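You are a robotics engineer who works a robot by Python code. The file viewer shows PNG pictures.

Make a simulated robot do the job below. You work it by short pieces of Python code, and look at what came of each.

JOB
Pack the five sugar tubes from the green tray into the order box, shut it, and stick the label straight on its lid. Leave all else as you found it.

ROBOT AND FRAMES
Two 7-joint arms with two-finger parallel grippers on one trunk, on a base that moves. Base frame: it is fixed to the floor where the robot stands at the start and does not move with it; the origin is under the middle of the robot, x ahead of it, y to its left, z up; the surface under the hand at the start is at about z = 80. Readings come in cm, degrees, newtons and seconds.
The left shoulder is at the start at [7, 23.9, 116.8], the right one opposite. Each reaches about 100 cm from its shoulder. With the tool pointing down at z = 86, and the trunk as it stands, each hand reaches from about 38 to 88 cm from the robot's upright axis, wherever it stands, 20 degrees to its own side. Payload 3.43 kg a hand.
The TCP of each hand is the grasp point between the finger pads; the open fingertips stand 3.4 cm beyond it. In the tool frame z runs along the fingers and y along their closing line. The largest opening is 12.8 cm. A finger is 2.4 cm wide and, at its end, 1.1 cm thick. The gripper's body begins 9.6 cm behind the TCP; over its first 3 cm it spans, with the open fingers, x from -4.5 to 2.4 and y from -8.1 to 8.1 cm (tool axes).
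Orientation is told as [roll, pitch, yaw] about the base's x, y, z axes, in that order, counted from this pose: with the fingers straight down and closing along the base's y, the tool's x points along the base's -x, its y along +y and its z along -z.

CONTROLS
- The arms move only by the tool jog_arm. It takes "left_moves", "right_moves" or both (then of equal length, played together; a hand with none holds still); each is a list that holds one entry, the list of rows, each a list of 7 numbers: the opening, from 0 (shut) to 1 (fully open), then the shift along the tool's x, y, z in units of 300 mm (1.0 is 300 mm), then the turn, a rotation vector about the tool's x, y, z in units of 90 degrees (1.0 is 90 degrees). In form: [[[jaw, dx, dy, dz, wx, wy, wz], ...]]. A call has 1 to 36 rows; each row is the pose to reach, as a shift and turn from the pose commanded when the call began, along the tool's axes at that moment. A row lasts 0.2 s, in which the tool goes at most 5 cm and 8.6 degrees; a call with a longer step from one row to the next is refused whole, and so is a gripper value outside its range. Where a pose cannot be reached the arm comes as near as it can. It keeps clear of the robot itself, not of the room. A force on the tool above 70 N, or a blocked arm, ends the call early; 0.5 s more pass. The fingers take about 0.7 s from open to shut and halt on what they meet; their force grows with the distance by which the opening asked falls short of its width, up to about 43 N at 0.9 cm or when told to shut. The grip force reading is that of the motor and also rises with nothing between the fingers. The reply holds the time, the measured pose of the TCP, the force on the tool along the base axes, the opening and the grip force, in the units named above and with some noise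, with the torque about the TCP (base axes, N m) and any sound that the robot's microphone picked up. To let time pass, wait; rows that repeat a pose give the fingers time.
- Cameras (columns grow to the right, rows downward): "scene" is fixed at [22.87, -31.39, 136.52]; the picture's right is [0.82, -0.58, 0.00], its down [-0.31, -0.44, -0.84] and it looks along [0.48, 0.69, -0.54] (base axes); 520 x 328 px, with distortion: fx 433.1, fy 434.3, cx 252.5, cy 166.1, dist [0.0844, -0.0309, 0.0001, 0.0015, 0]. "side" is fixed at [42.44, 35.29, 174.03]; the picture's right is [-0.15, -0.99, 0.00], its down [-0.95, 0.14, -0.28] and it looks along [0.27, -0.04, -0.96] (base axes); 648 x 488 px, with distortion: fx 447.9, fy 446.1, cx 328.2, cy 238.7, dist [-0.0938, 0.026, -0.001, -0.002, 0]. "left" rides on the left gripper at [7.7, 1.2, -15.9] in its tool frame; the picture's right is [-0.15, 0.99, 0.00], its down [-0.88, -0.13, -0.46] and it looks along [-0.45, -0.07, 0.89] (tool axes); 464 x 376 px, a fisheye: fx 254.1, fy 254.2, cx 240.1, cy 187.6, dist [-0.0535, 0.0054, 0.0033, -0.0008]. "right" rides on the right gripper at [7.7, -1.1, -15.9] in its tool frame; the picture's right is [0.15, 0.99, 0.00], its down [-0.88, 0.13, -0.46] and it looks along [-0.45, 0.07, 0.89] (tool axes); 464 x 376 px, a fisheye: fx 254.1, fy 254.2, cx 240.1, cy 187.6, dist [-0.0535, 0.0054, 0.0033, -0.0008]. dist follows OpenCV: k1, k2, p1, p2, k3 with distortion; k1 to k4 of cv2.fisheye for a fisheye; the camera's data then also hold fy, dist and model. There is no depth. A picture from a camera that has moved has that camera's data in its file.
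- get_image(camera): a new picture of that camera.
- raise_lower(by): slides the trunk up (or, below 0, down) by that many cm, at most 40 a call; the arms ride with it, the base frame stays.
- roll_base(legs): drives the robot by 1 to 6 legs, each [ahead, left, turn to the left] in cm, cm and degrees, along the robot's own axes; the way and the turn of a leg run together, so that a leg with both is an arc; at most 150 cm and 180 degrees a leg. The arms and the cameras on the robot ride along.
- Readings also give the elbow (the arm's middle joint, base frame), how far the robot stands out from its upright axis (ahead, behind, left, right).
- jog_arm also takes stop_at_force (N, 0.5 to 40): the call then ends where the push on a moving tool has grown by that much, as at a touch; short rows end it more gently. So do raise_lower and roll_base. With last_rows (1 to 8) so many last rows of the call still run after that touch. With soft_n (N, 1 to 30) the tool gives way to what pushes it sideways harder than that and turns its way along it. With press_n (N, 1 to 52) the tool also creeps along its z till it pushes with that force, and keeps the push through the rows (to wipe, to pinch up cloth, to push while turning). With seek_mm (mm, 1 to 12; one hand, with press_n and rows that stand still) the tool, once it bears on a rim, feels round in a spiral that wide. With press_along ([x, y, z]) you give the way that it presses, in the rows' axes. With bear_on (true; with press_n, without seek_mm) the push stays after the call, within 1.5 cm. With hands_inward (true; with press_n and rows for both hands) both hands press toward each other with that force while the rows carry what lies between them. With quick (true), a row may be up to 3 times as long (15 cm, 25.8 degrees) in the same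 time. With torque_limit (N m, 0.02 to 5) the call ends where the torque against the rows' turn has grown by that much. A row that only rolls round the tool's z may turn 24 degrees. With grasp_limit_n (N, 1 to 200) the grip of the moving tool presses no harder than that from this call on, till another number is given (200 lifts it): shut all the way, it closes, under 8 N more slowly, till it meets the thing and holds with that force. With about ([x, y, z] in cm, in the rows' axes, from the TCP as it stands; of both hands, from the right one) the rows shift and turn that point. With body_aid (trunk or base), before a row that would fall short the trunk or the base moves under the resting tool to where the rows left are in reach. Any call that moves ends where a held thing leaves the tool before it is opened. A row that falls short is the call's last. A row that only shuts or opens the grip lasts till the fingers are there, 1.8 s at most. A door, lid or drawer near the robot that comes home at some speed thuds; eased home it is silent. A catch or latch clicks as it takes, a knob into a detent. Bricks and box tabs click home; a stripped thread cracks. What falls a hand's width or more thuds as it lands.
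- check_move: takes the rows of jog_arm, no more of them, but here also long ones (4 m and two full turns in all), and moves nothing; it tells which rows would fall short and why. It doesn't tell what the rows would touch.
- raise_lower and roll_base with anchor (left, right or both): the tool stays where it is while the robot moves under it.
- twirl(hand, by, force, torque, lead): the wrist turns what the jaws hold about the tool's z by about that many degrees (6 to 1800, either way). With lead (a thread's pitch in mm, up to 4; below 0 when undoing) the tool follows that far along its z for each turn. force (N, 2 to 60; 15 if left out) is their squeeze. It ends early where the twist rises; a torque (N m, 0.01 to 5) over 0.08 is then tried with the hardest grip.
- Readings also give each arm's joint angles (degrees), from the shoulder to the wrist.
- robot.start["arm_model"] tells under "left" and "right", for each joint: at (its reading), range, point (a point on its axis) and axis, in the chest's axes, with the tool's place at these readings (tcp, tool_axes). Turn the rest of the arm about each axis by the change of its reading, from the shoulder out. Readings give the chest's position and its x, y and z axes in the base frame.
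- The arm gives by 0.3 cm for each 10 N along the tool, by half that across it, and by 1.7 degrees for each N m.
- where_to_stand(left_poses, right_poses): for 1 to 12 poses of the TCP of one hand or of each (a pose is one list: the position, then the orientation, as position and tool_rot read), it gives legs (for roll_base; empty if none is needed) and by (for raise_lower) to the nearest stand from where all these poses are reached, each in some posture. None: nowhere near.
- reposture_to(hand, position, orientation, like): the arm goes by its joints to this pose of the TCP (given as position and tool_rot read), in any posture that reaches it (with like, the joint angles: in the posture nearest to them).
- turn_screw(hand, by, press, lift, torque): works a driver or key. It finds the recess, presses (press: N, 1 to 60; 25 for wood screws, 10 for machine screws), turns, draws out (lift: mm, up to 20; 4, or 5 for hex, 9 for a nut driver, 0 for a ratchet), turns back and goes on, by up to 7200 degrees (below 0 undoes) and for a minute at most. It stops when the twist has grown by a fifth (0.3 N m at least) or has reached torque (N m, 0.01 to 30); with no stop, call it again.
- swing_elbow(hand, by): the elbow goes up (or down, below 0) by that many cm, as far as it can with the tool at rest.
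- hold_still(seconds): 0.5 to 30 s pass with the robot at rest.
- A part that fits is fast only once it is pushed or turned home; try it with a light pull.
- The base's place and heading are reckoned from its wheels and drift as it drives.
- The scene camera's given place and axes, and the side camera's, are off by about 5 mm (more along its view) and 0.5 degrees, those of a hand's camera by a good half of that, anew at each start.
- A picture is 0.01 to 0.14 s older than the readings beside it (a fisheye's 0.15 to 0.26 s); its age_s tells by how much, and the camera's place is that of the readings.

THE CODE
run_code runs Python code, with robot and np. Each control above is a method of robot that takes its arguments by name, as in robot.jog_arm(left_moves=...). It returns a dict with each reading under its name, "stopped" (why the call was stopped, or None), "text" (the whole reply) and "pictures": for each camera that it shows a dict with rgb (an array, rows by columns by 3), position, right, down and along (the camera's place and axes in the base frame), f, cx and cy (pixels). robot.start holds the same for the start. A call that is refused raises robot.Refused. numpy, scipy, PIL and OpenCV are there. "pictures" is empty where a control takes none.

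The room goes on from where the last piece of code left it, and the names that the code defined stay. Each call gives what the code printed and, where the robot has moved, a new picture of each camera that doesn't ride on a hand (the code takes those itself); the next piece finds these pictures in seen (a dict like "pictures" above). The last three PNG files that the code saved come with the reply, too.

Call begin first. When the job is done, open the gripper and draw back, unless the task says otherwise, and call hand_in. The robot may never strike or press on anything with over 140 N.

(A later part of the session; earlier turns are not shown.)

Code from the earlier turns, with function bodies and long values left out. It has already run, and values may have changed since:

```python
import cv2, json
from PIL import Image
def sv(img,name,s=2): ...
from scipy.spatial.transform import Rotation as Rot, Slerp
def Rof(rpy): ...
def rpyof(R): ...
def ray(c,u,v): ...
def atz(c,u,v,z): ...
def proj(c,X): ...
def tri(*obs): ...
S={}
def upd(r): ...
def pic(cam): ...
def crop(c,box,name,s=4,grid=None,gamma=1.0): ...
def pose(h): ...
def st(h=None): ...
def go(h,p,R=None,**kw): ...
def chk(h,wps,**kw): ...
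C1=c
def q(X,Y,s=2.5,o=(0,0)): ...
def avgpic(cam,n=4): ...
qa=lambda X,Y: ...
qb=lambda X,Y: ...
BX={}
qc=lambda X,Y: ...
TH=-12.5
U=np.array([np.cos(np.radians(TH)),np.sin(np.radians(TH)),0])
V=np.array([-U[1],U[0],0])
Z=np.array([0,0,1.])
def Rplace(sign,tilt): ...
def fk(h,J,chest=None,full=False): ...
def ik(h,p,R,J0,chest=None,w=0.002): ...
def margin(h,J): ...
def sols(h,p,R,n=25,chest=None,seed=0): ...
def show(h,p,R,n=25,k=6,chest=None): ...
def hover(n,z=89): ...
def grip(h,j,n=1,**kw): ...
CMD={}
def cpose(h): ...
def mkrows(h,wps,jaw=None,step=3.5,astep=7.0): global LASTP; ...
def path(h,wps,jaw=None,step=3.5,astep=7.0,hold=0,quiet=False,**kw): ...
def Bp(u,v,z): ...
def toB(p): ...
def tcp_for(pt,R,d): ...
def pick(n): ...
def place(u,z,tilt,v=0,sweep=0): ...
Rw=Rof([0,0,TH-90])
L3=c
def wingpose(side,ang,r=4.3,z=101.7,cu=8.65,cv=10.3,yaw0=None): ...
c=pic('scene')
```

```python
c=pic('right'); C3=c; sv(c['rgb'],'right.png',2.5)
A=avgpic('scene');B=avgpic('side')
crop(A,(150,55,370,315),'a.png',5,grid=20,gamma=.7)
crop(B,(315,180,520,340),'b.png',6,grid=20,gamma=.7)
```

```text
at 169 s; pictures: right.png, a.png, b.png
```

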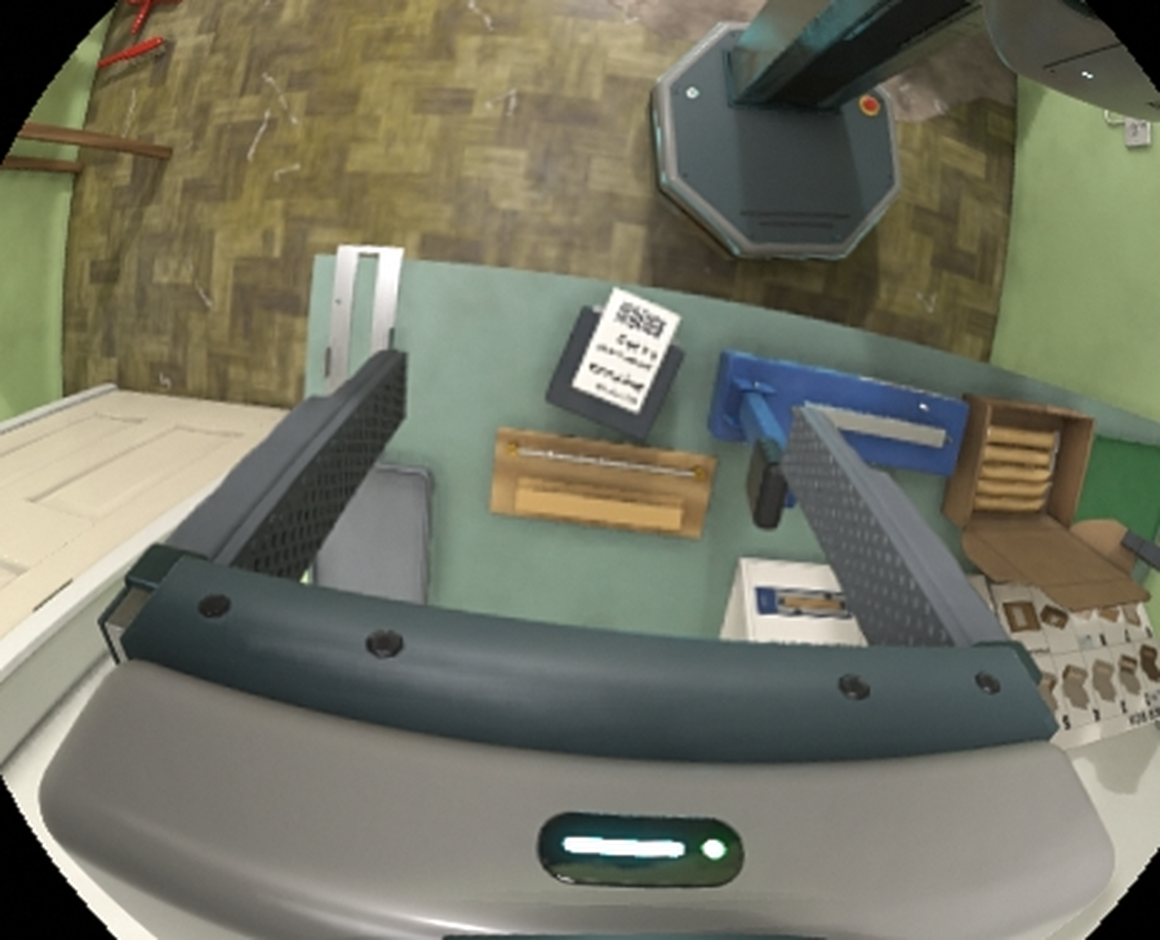

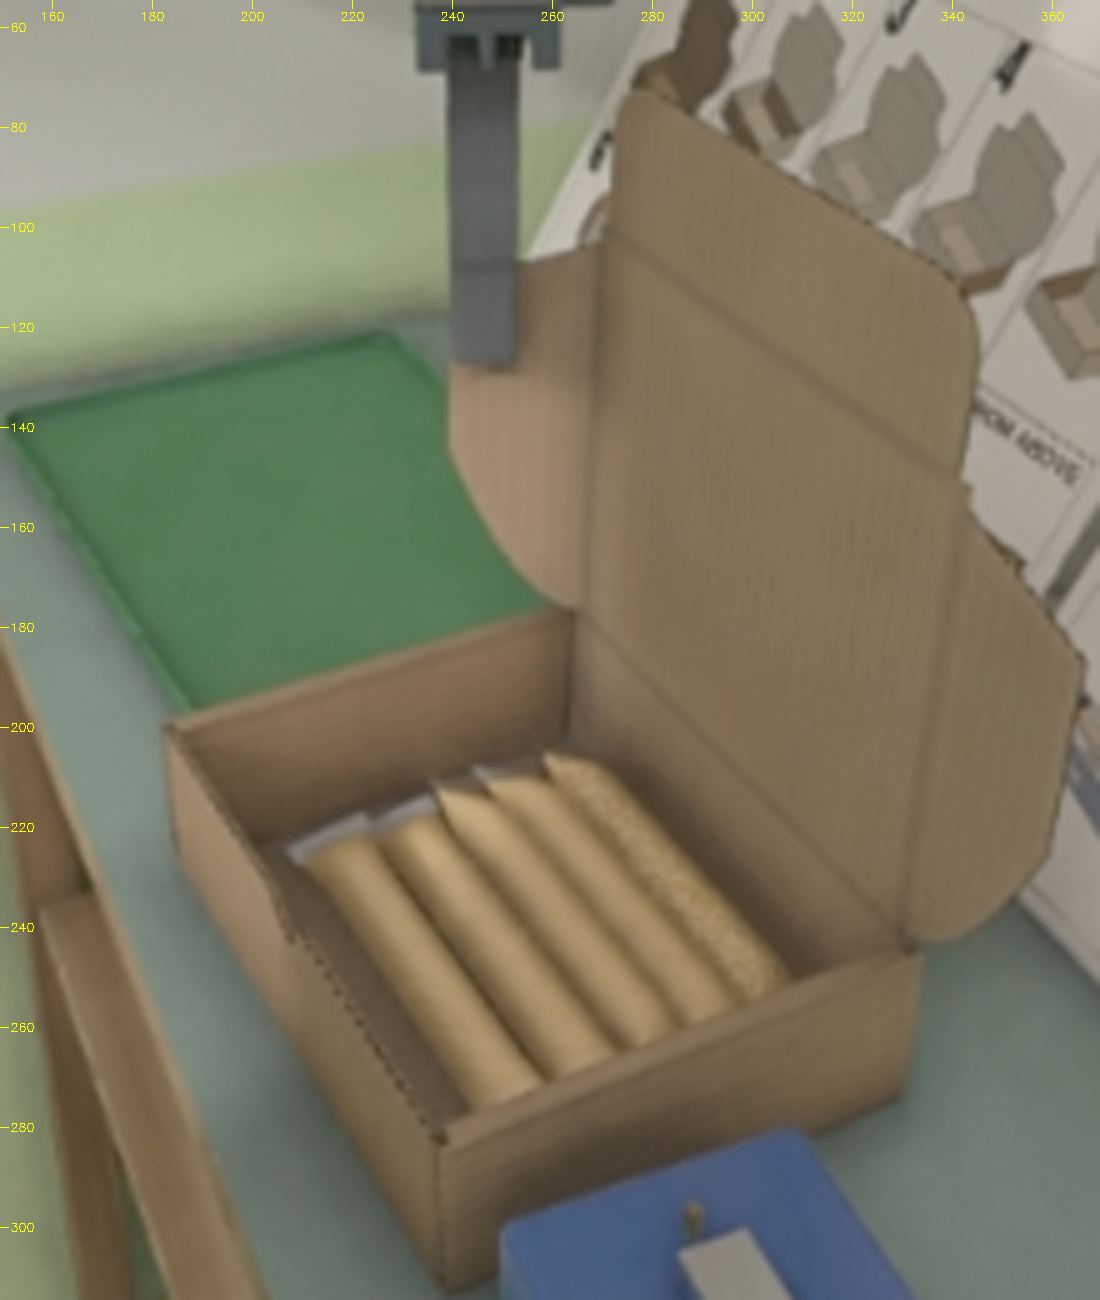

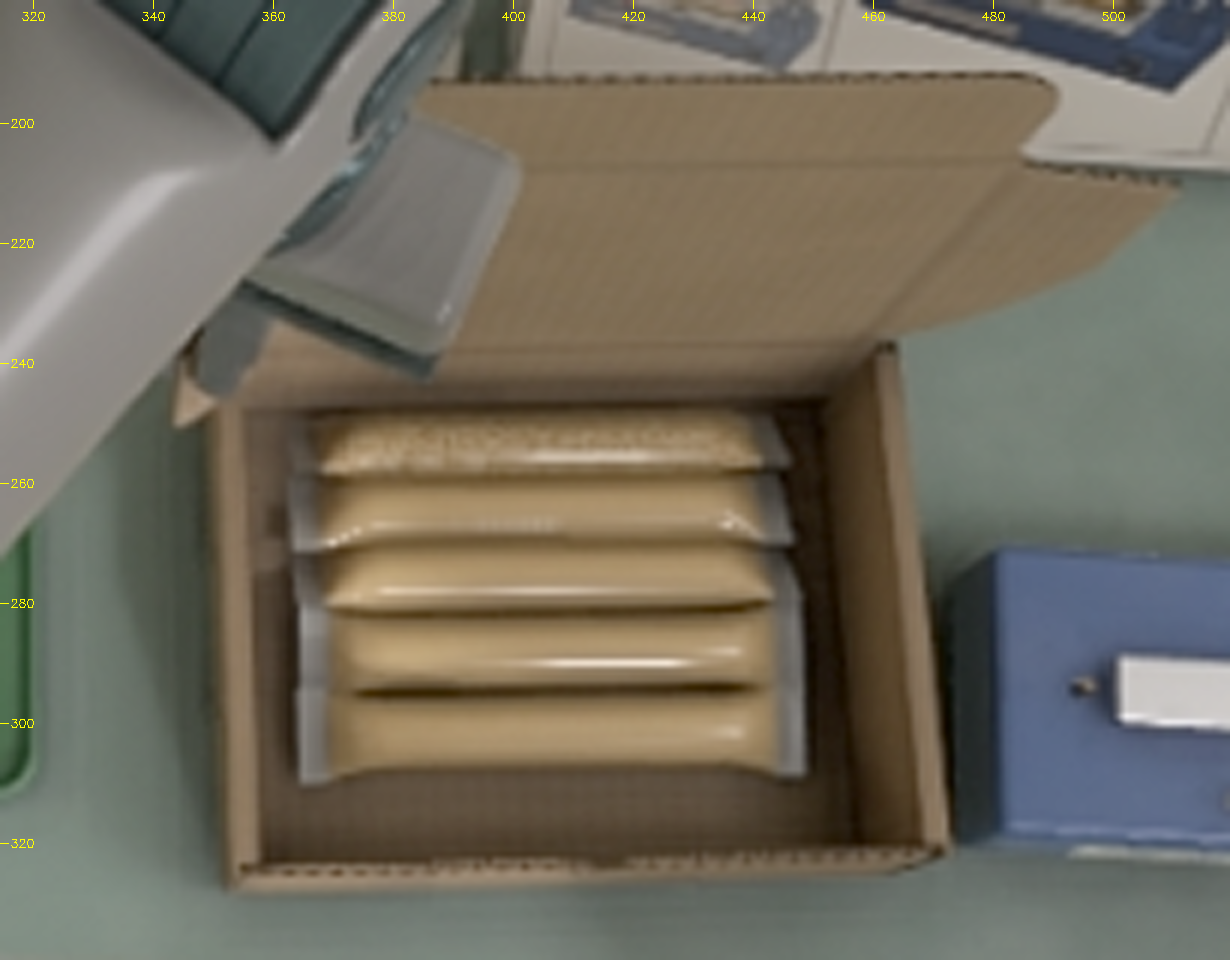

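```python
for n,(a,b) in {'FL':((166,725),(228,872)),'FR':((443,1142),(947,852)),'BR':((920,950),(896,343)),'lidTR':((960,482),(1025,160))}.items():
    X,e=tri((A,*qa(*a)),(B,*qb(*b))); print(n,toB(X),e)
print('handle',tri((C1,*q(621,625)),(C3,*q(767,526))),tri((C1,*q(640,487)),(C3,*q(773,472))))
print('sealer corners',toB(atz(B,*qb(965,840),80)),toB(atz(B,*qb(955,580),80)))
for lean in (0,25,45):
  for yw in (TH+90,TH-90):
    R=Rot.from_rotvec(U*np.radians(lean)).as_matrix()@Rof([0,0,yw]); print('lean',lean,yw,R[:,2].round(2))
    show('right',Bp(-8.2,-6,87.5),R,n=14,k=3)
```

```text
FL [-9.52  9.78 86.87] [0.18, 0.18]
FR [ -7.4  -13.47  87.24] [0.25, 0.25]
BR [  9.76 -11.98  87.32] [0.27, 0.27]
lidTR [ 10.01 -10.7  104.23] [0.2, 0.2]
handle (array([ 45.39841259, -34.6902475 , 119.34226907]), [0.03, 0.03]) (array([ 42.34864786, -33.95634755, 117.83155495]), [0.05, 0.05])
sealer corners [ -6.36 -16.35  80.  ] [  2.98 -16.11  80.  ]
lean 0 77.5 [ 0.  0. -1.]
13 [  87.   -8. -121.   89.  -93.   60. -159.] [ 49. -15. 128.]
9 [  71.   -2. -101.   89. -109.   80. -163.] [ 47. -19. 118.]
1 [  38.   -8.  -59.   89.   30. -114.  -10.] [ 34. -15. 100.]
lean 0 -102.5 [ 0.  0. -1.]
16 [  85.   -7. -119.   89.  -95.   61.   21.] [ 49. -16. 128.]
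4 [  41.   -6.  -63.   89. -144.  111.   -5.] [ 36. -16. 102.]
1 [  56.   -2.  -83.   89.   56.  -96. -171.] [ 43. -20. 109.]
lean 25 77.5 [ 0.09  0.41 -0.91]
18 [  89.    1. -129.  103. -124.   32. -134.] [ 50. -22. 130.]
14 [  20.   -7.  -40.  103.   22. -101.  -28.] [ 23. -17.  94.]
10 [  95.   -4. -137.  103.   52.  -25.   58.] [ 49. -19. 134.]
lean 25 -102.5 [ 0.09  0.41 -0.91]
34 [  69.   11. -104.  103. -124.   56.   24.] [ 47. -29. 117.]
31 [  78.    8. -114.  103. -123.   46.   32.] [ 48. -27. 122.]
16 [  27.    0.  -50.  103. -148.   95.  -16.] [ 28. -22.  95.]
lean 45 77.5 [ 0.15  0.69 -0.71]
32 [  72.   16. -115.  107.   30.  -30.   46.] [ 46. -33. 118.]
13 [  8. -10. -25. 107.  29. -88. -45.] [ 15. -15.  91.]
10 [  74.   15. -118.  107. -154.   28. -129.] [ 47. -33. 119.]
lean 45 -102.5 [ 0.15  0.69 -0.71]
27 [  51.   20.  -88.  107. -137.   45.   12.] [ 39. -36. 106.]
22 [  17.    4.  -42.  107. -142.   76.  -28.] [ 22. -25.  92.]
15 [  10.   -6.  -30.  107. -149.   85.  -41.] [ 17. -18.  91.]
at 169 s; pictures: none, as the robot has not moved
```

```python
grip('left',0.42,n=3)
c=pic('left'); sv(c['rgb'],'left.png',2)
p,R=cpose('left'); go('left',p+[0,0,14],R,step=1.5)
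A=avgpic('scene',2); crop(A,(150,55,370,315),'a.png',5,grid=20,gamma=.7)
c=pic('left'); sv(c['rgb'],'b.png',2)
```

```text
left pos [63.7, 28.34, 101.81] rot [0.1, -0.1, -32.7] F [0.4, -0.5, 0.2] w 5.36 gf 0.0 elb [38.61, 51.72, 123.4] J [72.0, 44.1, -73.3, 95.2, 77.3, -94.7, 16.0]
t 170.0 stopped None
left pos [63.78, 28.3, 115.71] rot [0.2, -0.1, -32.7] F [0.3, 0.6, 0.2] w 5.36 gf 0.1 elb [39.9, 51.86, 132.03] J [86.5, 44.3, -74.8, 95.1, 88.3, -102.7, 17.6]
t 172.5 stopped None
at 172 s; pictures: scene, side, left.png, a.png, b.png
```

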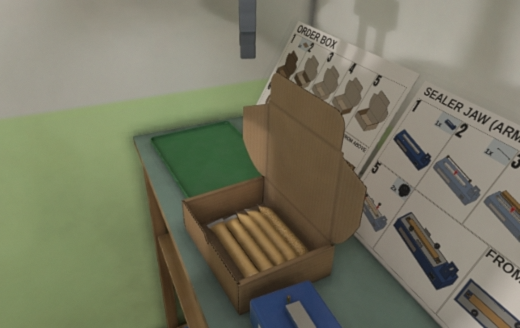

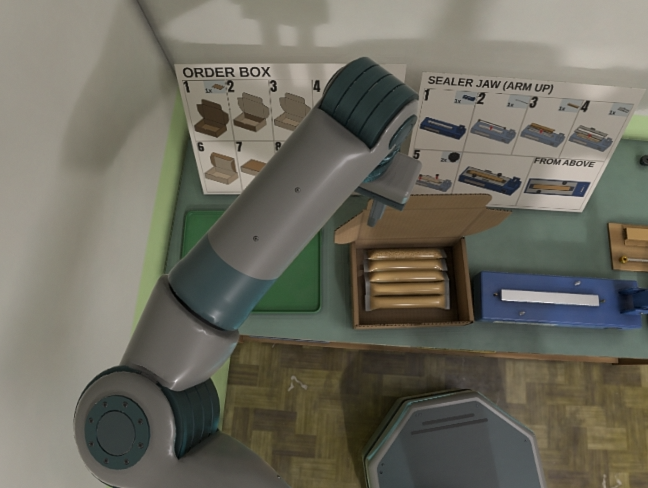

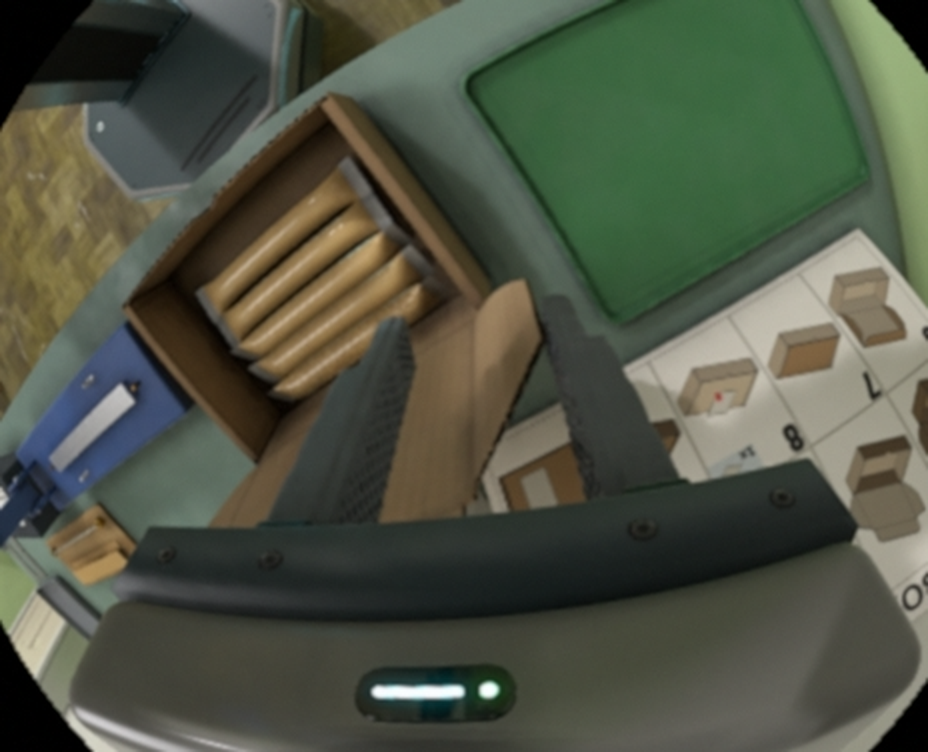

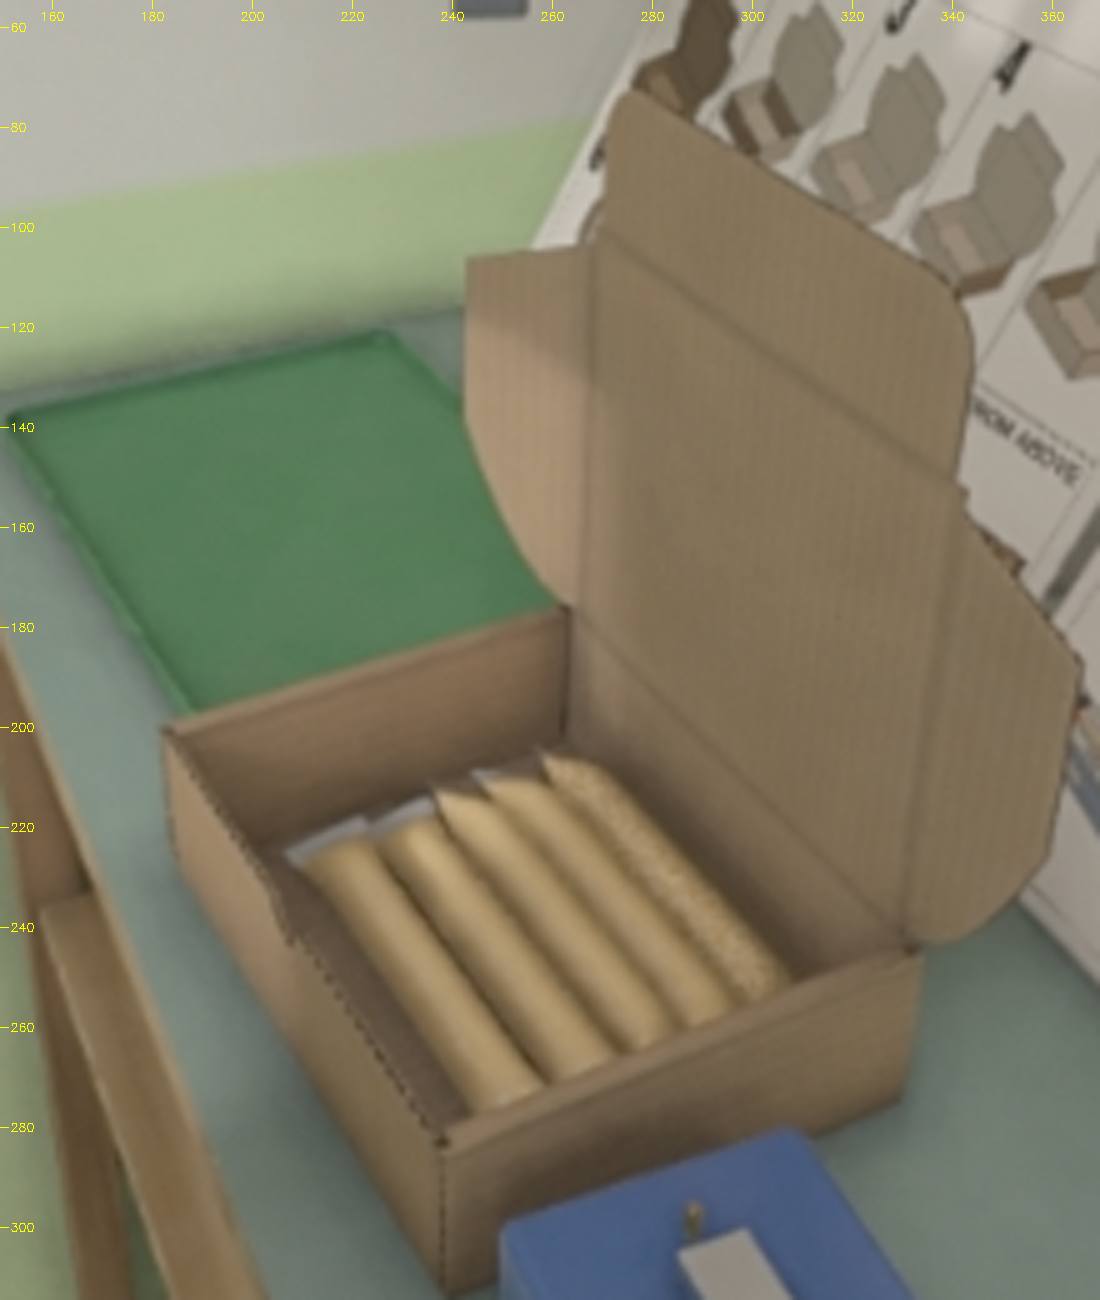

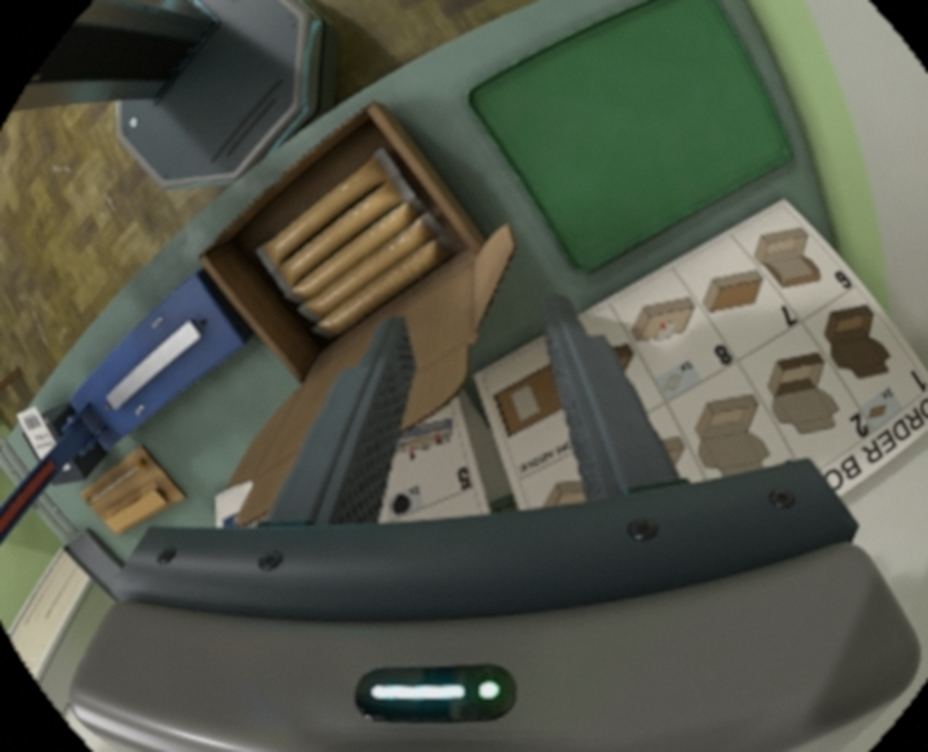

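```python
M=dict(u=0.1,v=-1.1,yaw=5.2,lid=90.5,wl=40,wr=0,fl=0)
def boxT(m):
    a=np.radians(m['yaw']); ex=U*np.cos(a)+V*np.sin(a); ey=-U*np.sin(a)+V*np.cos(a); return Bp(m['u'],m['v'],0),ex,ey
def bx(m,x,y,z):
    o,ex,ey=boxT(m); return o+x*ex+y*ey+z*Z
HX,HZ,LL,LW,WW,FLn=8.55,87.1,17.0,10.3,5.8,5.9
def lidax(m):
    o,ex,ey=boxT(m); a=np.radians(m['lid'])
    es=-ex*np.cos(a)+Z*np.sin(a); en=-ex*np.sin(a)-Z*np.cos(a)  # along lid, inward normal
    return bx(m,HX,0,HZ),es,ey,en
def lidp(m,s,y,n=0):
    h,es,ey,en=lidax(m); return h+s*es+y*ey+n*en
def wingp(m,side,r,s,n=0):
    a=np.radians(m['wl' if side>0 else 'wr']); return lidp(m,s,side*(LW+r*np.cos(a)-n*np.sin(a)),r*np.sin(a)+n*np.cos(a))
def flapp(m,r,y,n=0):
    a=np.radians(m['fl']); return lidp(m,LL+r*np.cos(a)-n*np.sin(a),y,r*np.sin(a)+n*np.cos(a))
def polys(m):
    P_=[[bx(m,x,y,87.15) for x,y in[(-8.6,11.6),(-8.6,-11.6),(8.6,-11.6),(8.6,11.6),(-8.6,11.6)]]]
    P_.append([lidp(m,s,y) for s,y in[(0,LW),(LL,LW),(LL,-LW),(0,-LW)]])
    for sd in(1,-1): P_.append([wingp(m,sd,r,s) for r,s in[(0,16.8),(WW,14.3),(WW,7.3),(4.6,4),(2.6,1.4),(0,.2)]])
    P_.append([flapp(m,r,y) for r,y in[(0,10),(4.2,10),(FLn,8.3),(FLn,-8.3),(4.2,-10),(0,-10)]])
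    return P_
def ovl(c,m,box,name,s=4,gamma=.75,extra=()):
    x0,y0,x1,y1=box; a=c['rgb'][y0:y1,x0:x1]; a=(255*(a/255.)**gamma).astype(np.uint8)
    a=cv2.resize(a,None,fx=s,fy=s,interpolation=cv2.INTER_CUBIC)
    for pl in (polys(m) if m else [])+list(extra):
        pl=np.array(pl); d=np.concatenate([np.linspace(pl[i],pl[i+1],8) for i in range(len(pl)-1)])
        pp=(proj(c,d)-[x0,y0]+.5)*s-.5
        cv2.polylines(a,[np.round(pp*8).astype(np.int32)],False,(0,255,255),1,cv2.LINE_AA,3)
    Image.fromarray(a).save(name)
def look(m=None,n=2):
    global A,B
    A=avgpic('scene',n);B=avgpic('side',n)
    ovl(A,m,(150,55,370,315),'a.png',5); ovl(B,m,(315,180,520,340),'b.png',6)
go('left',Bp(2,24,116),[0,0,TH-30],quiet=True)
r=upd(robot.raise_lower(by=10)); CMD.clear(); st()
look(M)
Rh=Rot.from_rotvec(U*np.radians(15)).as_matrix()@Rof([0,0,TH-90])
chk('right',[([35,-20,140],[0,0,-50]),([40,0,125],Rh),(Bp(-8.2,-7,100),Rh),(Bp(-8.2,-7,87.5),Rh)])
show('right',Bp(-8.2,-7,87.5),Rh,n=14,k=4)
```

```text
left pos [64.09, 40.7, 125.94] rot [-0.3, 0.1, -42.3] F [-0.2, 0.0, 0.7] w 5.36 gf 0.0 elb [34.98, 56.88, 142.08] J [86.2, 54.1, -73.9, 89.1, 87.7, -102.9, -7.8]
right pos [35.13, -44.93, 147.32] rot [-0.1, 9.9, -12.2] F [-0.6, 0.1, -0.2] w 12.81 gf 0.0 elb [12.32, -63.88, 158.76] J [169.1, 70.5, -137.1, 115.3, -49.6, 113.7, -125.2]
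t 175.8 stopped None
every row is in reach
27 [  66.    4. -112.   89. -121.   54.   20.] [ 46. -24. 124.]
25 [  40.    6.  -77.   89. -139.   78.   -2.] [ 35. -25. 111.]
15 [  79.   -4. -132.   89. -114.   37.   33.] [ 48. -18. 133.]
8 [ 12. -15. -33.  89.   5. -96. 138.] [ 18. -12. 104.]
at 176 s; pictures: scene, side, a.png, b.png
```

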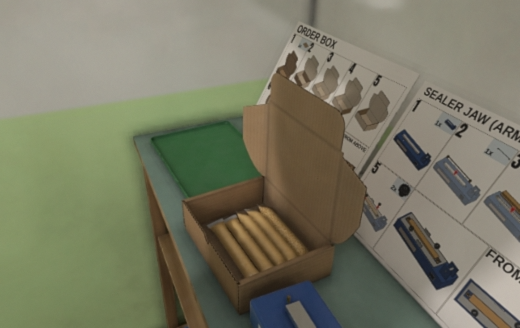

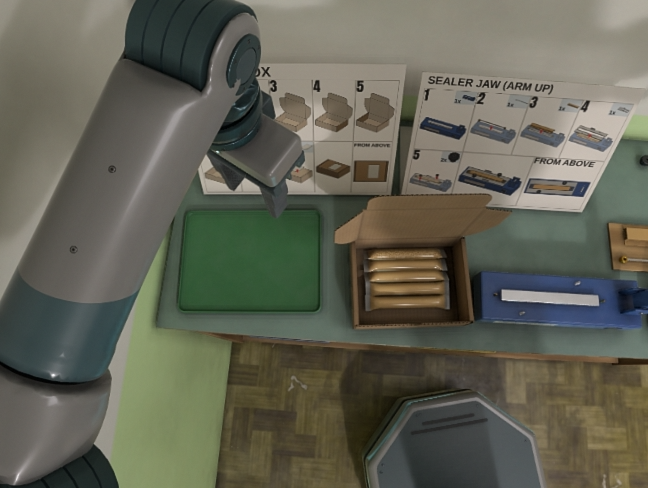

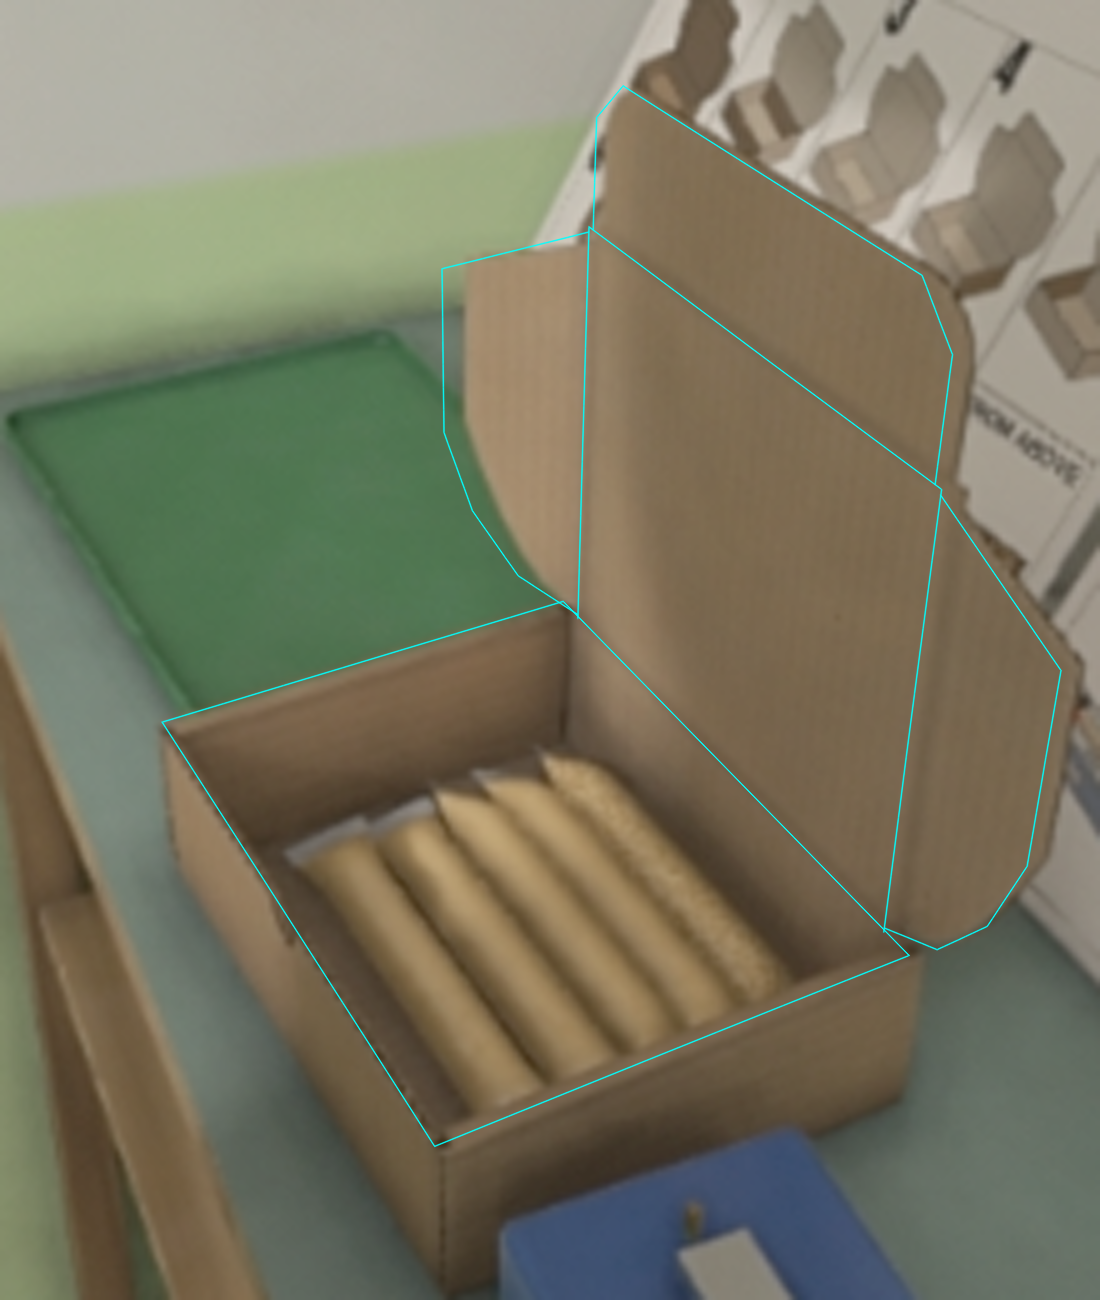

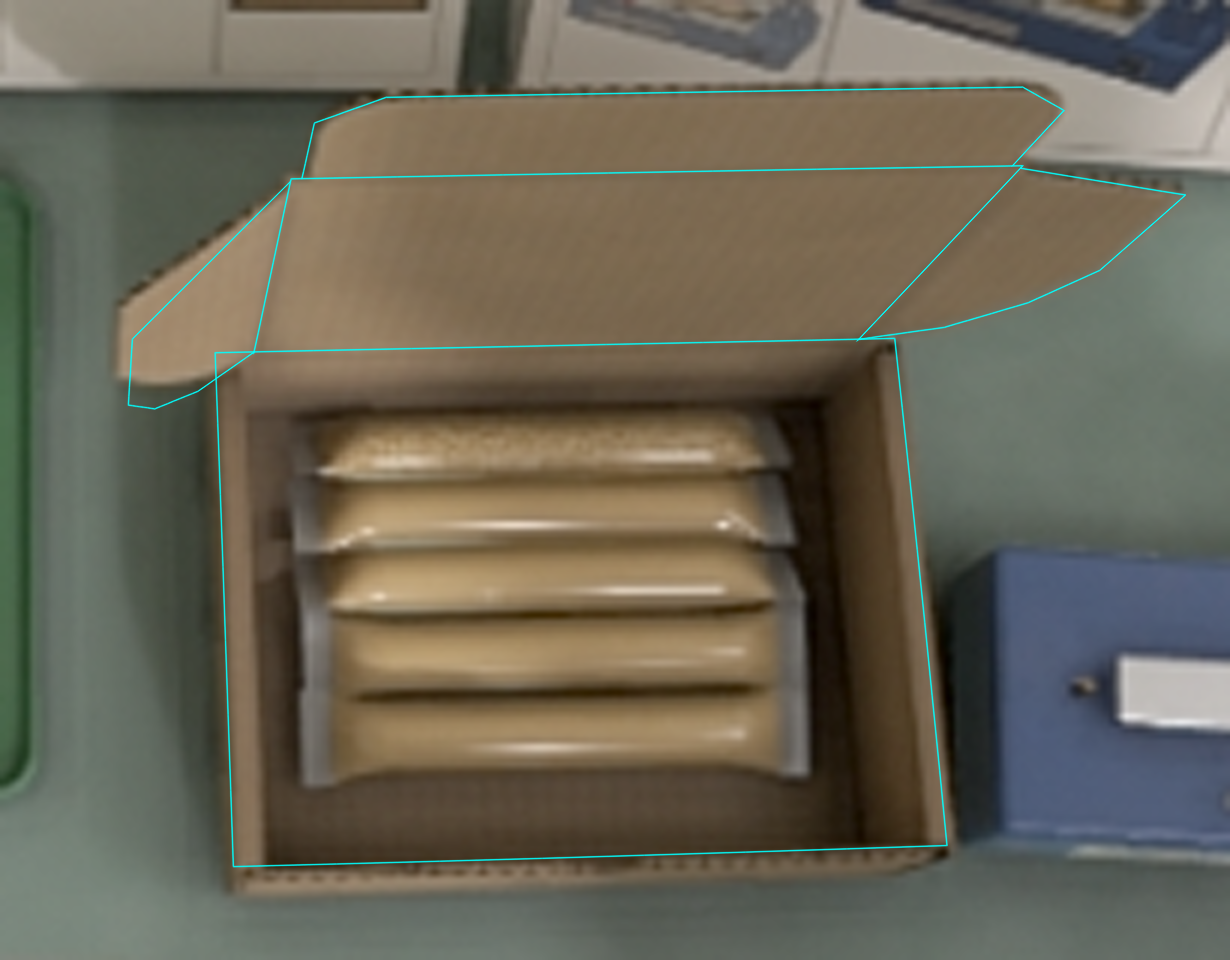

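```python
SEAL=np.linspace([43,-26,87],[44,-34.5,119],20)
def clr(h='right',J=None):
    p,R,pts_=fk(h,S[h+'_joint angles'] if J is None else J,full=True)
    segs=np.concatenate([np.linspace(pts_[1],pts_[3],15),np.linspace(pts_[3],pts_[5],15),np.linspace(pts_[5],p,10)])
    d=np.linalg.norm(segs[:,None]-SEAL[None],axis=2); return round(float(d.min()),1)
M.update(u=0.1,v=-1.25,yaw=5.3,lid=91,wl=31)
def holdpose(m,y=-7,z=87.0,lean=25,x=-8.45):
    o,ex,ey=boxT(m)
    return bx(m,x,y,z),Rot.from_rotvec(ex*np.radians(lean)).as_matrix()@Rof([0,0,TH+m['yaw']-90])
ph,Rh=holdpose(M)
path('right',[([38,-20,142],[0,0,-50]),([42,0,128],Rh)],jaw=0.25); print(clr())
go('right',ph-Rh[:,2]*22,Rh); print(clr())
```

```text
right pos [41.47, 0.42, 127.92] rot [-0.1, 25.1, -97.2] F [0.6, 0.3, 0.6] w 3.17 gf 0.0 elb [36.89, -34.73, 172.08] J [137.0, 18.0, -132.0, 135.4, -76.2, 21.0, 15.7]
t 179.5 stopped None
35.4
right pos [46.13, 1.53, 107.4] rot [-0.1, 25.1, -96.9] F [-0.2, 0.2, 0.7] w 3.17 gf 0.2 elb [47.73, -36.35, 147.68] J [98.8, 20.4, -126.9, 123.2, -118.1, 34.8, 31.8]
t 182.2 stopped None
22.9
at 182 s; pictures: scene, side
```

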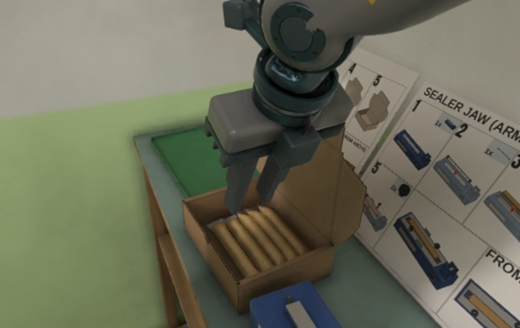

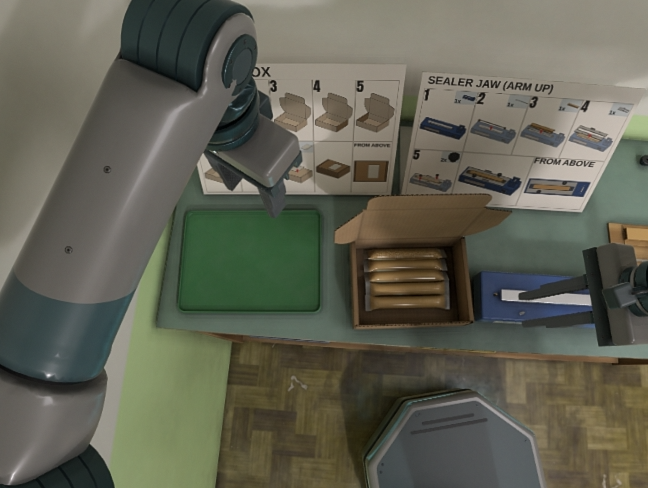

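```python
go('right',ph-Rh[:,2]*14,Rh,step=2); print(clr())
go('right',ph-Rh[:,2]*6,Rh,step=2); print(clr())
c=pic('right'); ovl(c,M,(0,0,464,376),'right.png',2.5)
```

```text
right pos [46.44, 4.72, 99.74] rot [-0.2, 25.1, -96.9] F [1.7, -0.7, -0.1] w 3.17 gf 0.1 elb [48.77, -32.96, 140.39] J [89.4, 15.6, -126.5, 115.0, -124.3, 35.2, 33.2]
t 183.6 stopped None
18.8
right pos [46.89, 8.15, 92.52] rot [0.0, 24.9, -96.9] F [-0.1, 0.1, 0.4] w 3.17 gf 0.1 elb [48.95, -28.91, 133.88] J [81.1, 10.3, -127.1, 104.6, -127.7, 33.5, 32.5]
t 185.2 stopped None
15.9
at 185 s; pictures: scene, side, right.png
```

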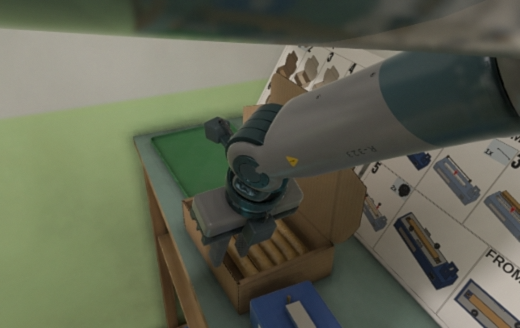

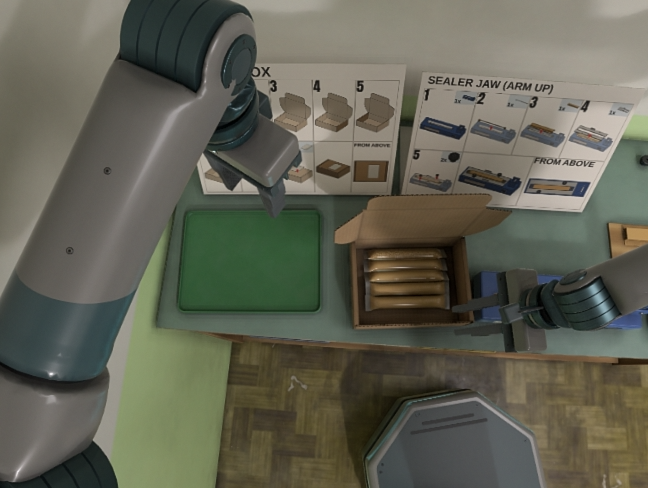

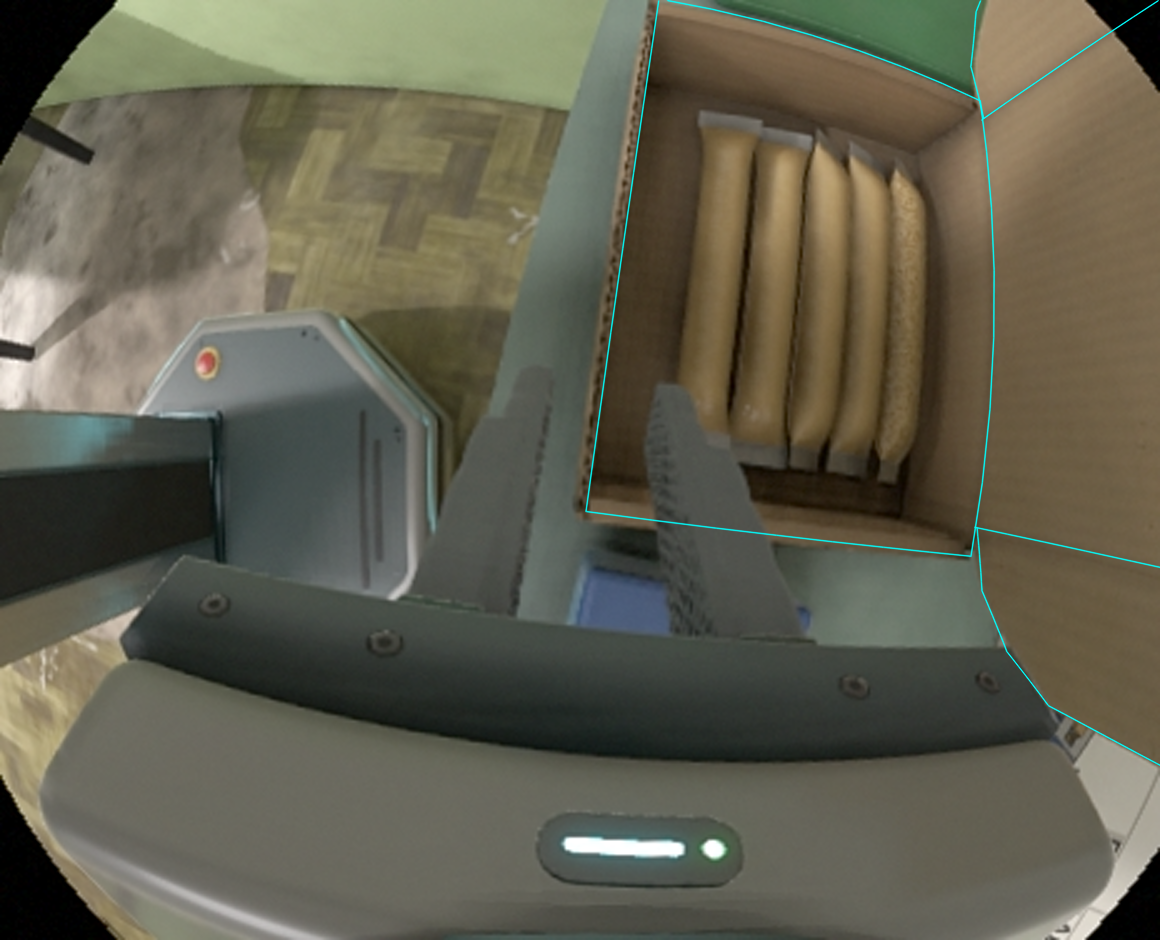

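```python
r=upd(robot.swing_elbow(hand='right',by=4)); st('right'); print(clr())
ph,Rh=holdpose(M,x=-8.7)
go('right',ph,Rh,step=1,stop_at_force=4); print(clr())
grip('right',0.0,n=2,grasp_limit_n=25)
M2=dict(M); M2.update(u=0,v=0.5,yaw=0)
ph2,Rh2=holdpose(M2,x=-8.7)
go('right',ph2,Rh2,step=.4,astep=1,hold=2); print(clr())
M=M2
c=pic('right'); ovl(c,M,(0,0,464,376),'right.png',2)
B=avgpic('side',2); ovl(B,M,(315,180,520,340),'b.png',6)
```

```text
right pos [46.86, 8.11, 92.51] rot [0.0, 24.9, -97.0] F [0.5, 0.6, -0.9] w 3.17 gf 0.1 elb [49.58, -25.57, 138.13] J [86.7, 5.1, -136.0, 104.4, -133.5, 26.0, 45.4]
t 186.3 stopped None
20.3
right pos [46.99, 10.74, 86.92] rot [-0.1, 24.9, -97.4] F [-0.2, -0.2, -0.1] w 3.17 gf 0.0 elb [47.9, -25.62, 129.96] J [75.3, 5.3, -128.9, 94.7, -128.9, 30.3, 32.2]
t 189.2 stopped None
14.9
right pos [46.95, 10.73, 86.94] rot [0.1, 24.9, -97.2] F [-0.5, 0.4, -0.3] w 0.25 gf 25.8 elb [47.73, -25.24, 129.63] J [75.1, 5.4, -128.7, 94.9, -129.5, 30.8, 32.4]
t 191.0 stopped None
right pos [46.98, 13.43, 86.94] rot [0.1, 24.7, -102.4] F [0.6, -0.6, 2.6] w 0.25 gf 25.9 elb [46.9, -24.61, 126.76] J [70.8, 4.7, -122.5, 93.4, -131.2, 37.7, 34.8]
t 192.9 stopped None
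13.0
at 193 s; pictures: scene, side, right.png, b.png
```

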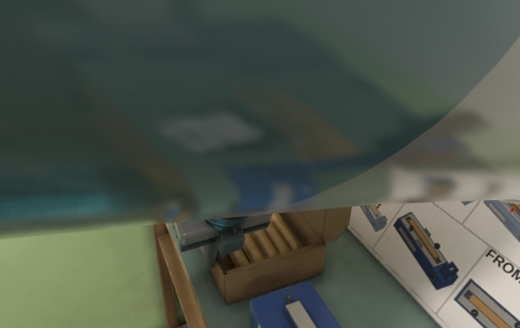

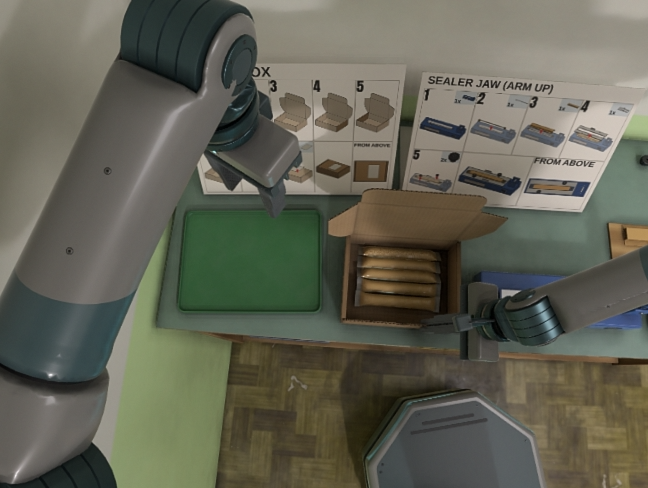

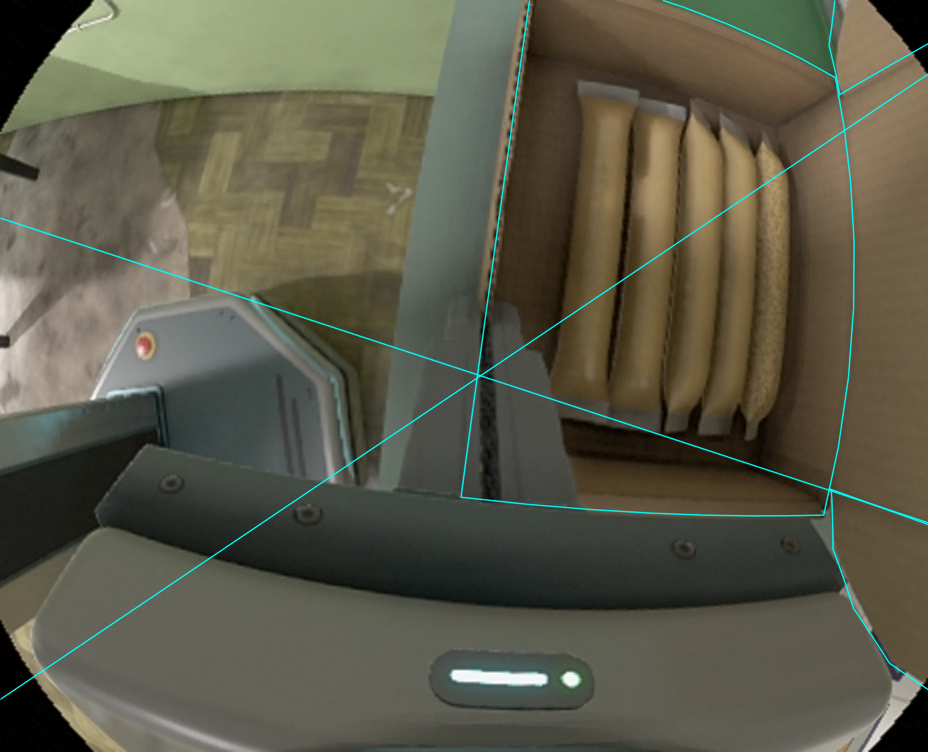

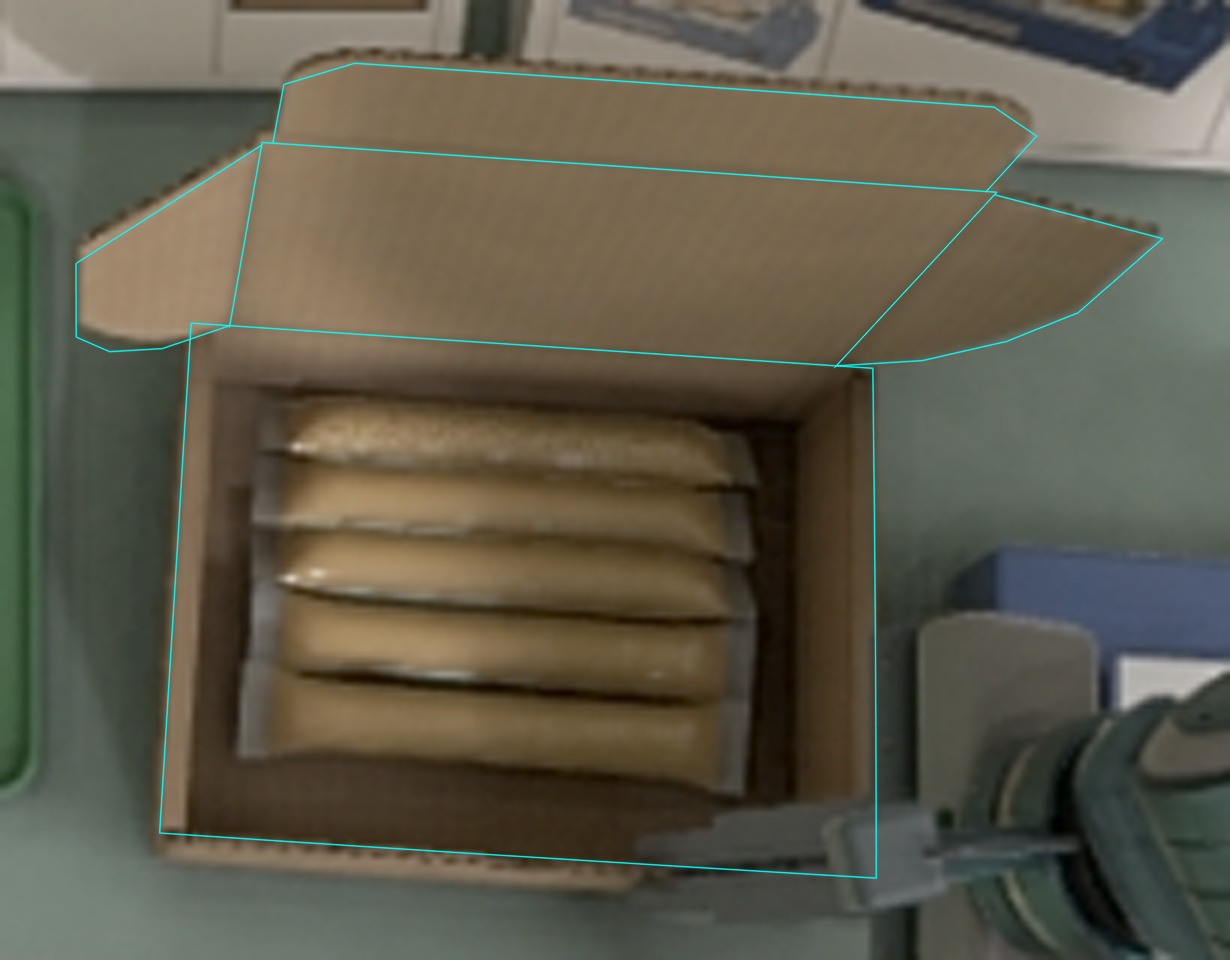

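```python
r=upd(robot.swing_elbow(hand='right',by=7)); st('right'); print(clr())
def proj(c,X):
    X=np.atleast_2d(np.array(X,float))-np.array(c['position'])
    Xc=X@np.array([c['right'],c['down'],c['along']]).T
    K=np.array([[c['f'],0,c['cx']],[0,c.get('fy',c['f']),c['cy']],[0,0,1.]])
    if c.get('model')=='fisheye':
        rr=np.hypot(Xc[:,0],Xc[:,1])+1e-9; th=np.arctan2(rr,Xc[:,2]); k=c['dist']; th=np.minimum(th,1.6)
        td=th*(1+k[0]*th**2+k[1]*th**4+k[2]*th**6+k[3]*th**8)
        return np.c_[K[0,0]*td*Xc[:,0]/rr+K[0,2],K[1,1]*td*Xc[:,1]/rr+K[1,2]]
    return cv2.projectPoints(Xc,np.zeros(3),np.zeros(3),K,np.array(c['dist'],float))[0][:,0]
M.update(lid=91.7,wl=30)
def wingpose(m,side,ang,r=4.3,s=14.7):
    mm=dict(m); mm['wl' if side>0 else 'wr']=ang
    p=wingp(mm,side,r,s); h,es,ey,en=lidax(m); a=np.radians(ang)
    x=side*ey*np.cos(a)+en*np.sin(a); z=-es
    return p,np.c_[x,np.cross(z,x),z]
p,R=wingpose(M,1,30,s=23); print(rpyof(R))
go('left',p,R,jaw=0.2,hold=2); st('right'); print(clr())
c=pic('left'); ovl(c,M,(80,40,400,290),'left.png',4)
```

```text
right pos [47.01, 13.51, 86.79] rot [0.4, 25.3, -102.6] F [0.3, 0.5, 4.0] w 0.27 gf 26.6 elb [48.51, -19.39, 133.28] J [80.2, -3.4, -138.0, 93.3, -139.2, 25.8, 57.5]
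t 194.0 stopped None
21.3
[ -1.47235119   0.84990646 -72.51092098]
left pos [67.04, 30.19, 110.09] rot [-1.6, 0.9, -72.6] F [-0.7, 0.3, 0.7] w 2.57 gf 0.0 elb [40.11, 50.32, 134.96] J [75.7, 41.9, -79.7, 85.1, 80.1, -91.1, -30.4]
t 196.9 stopped None
right pos [46.92, 13.47, 86.99] rot [0.4, 25.0, -102.3] F [-1.2, 0.0, 3.2] w 0.27 gf 26.1 elb [48.6, -19.23, 133.55] J [80.6, -3.7, -138.2, 93.5, -138.6, 25.9, 57.4]
t 196.9 stopped None
21.4
at 197 s; pictures: scene, side, left.png
```

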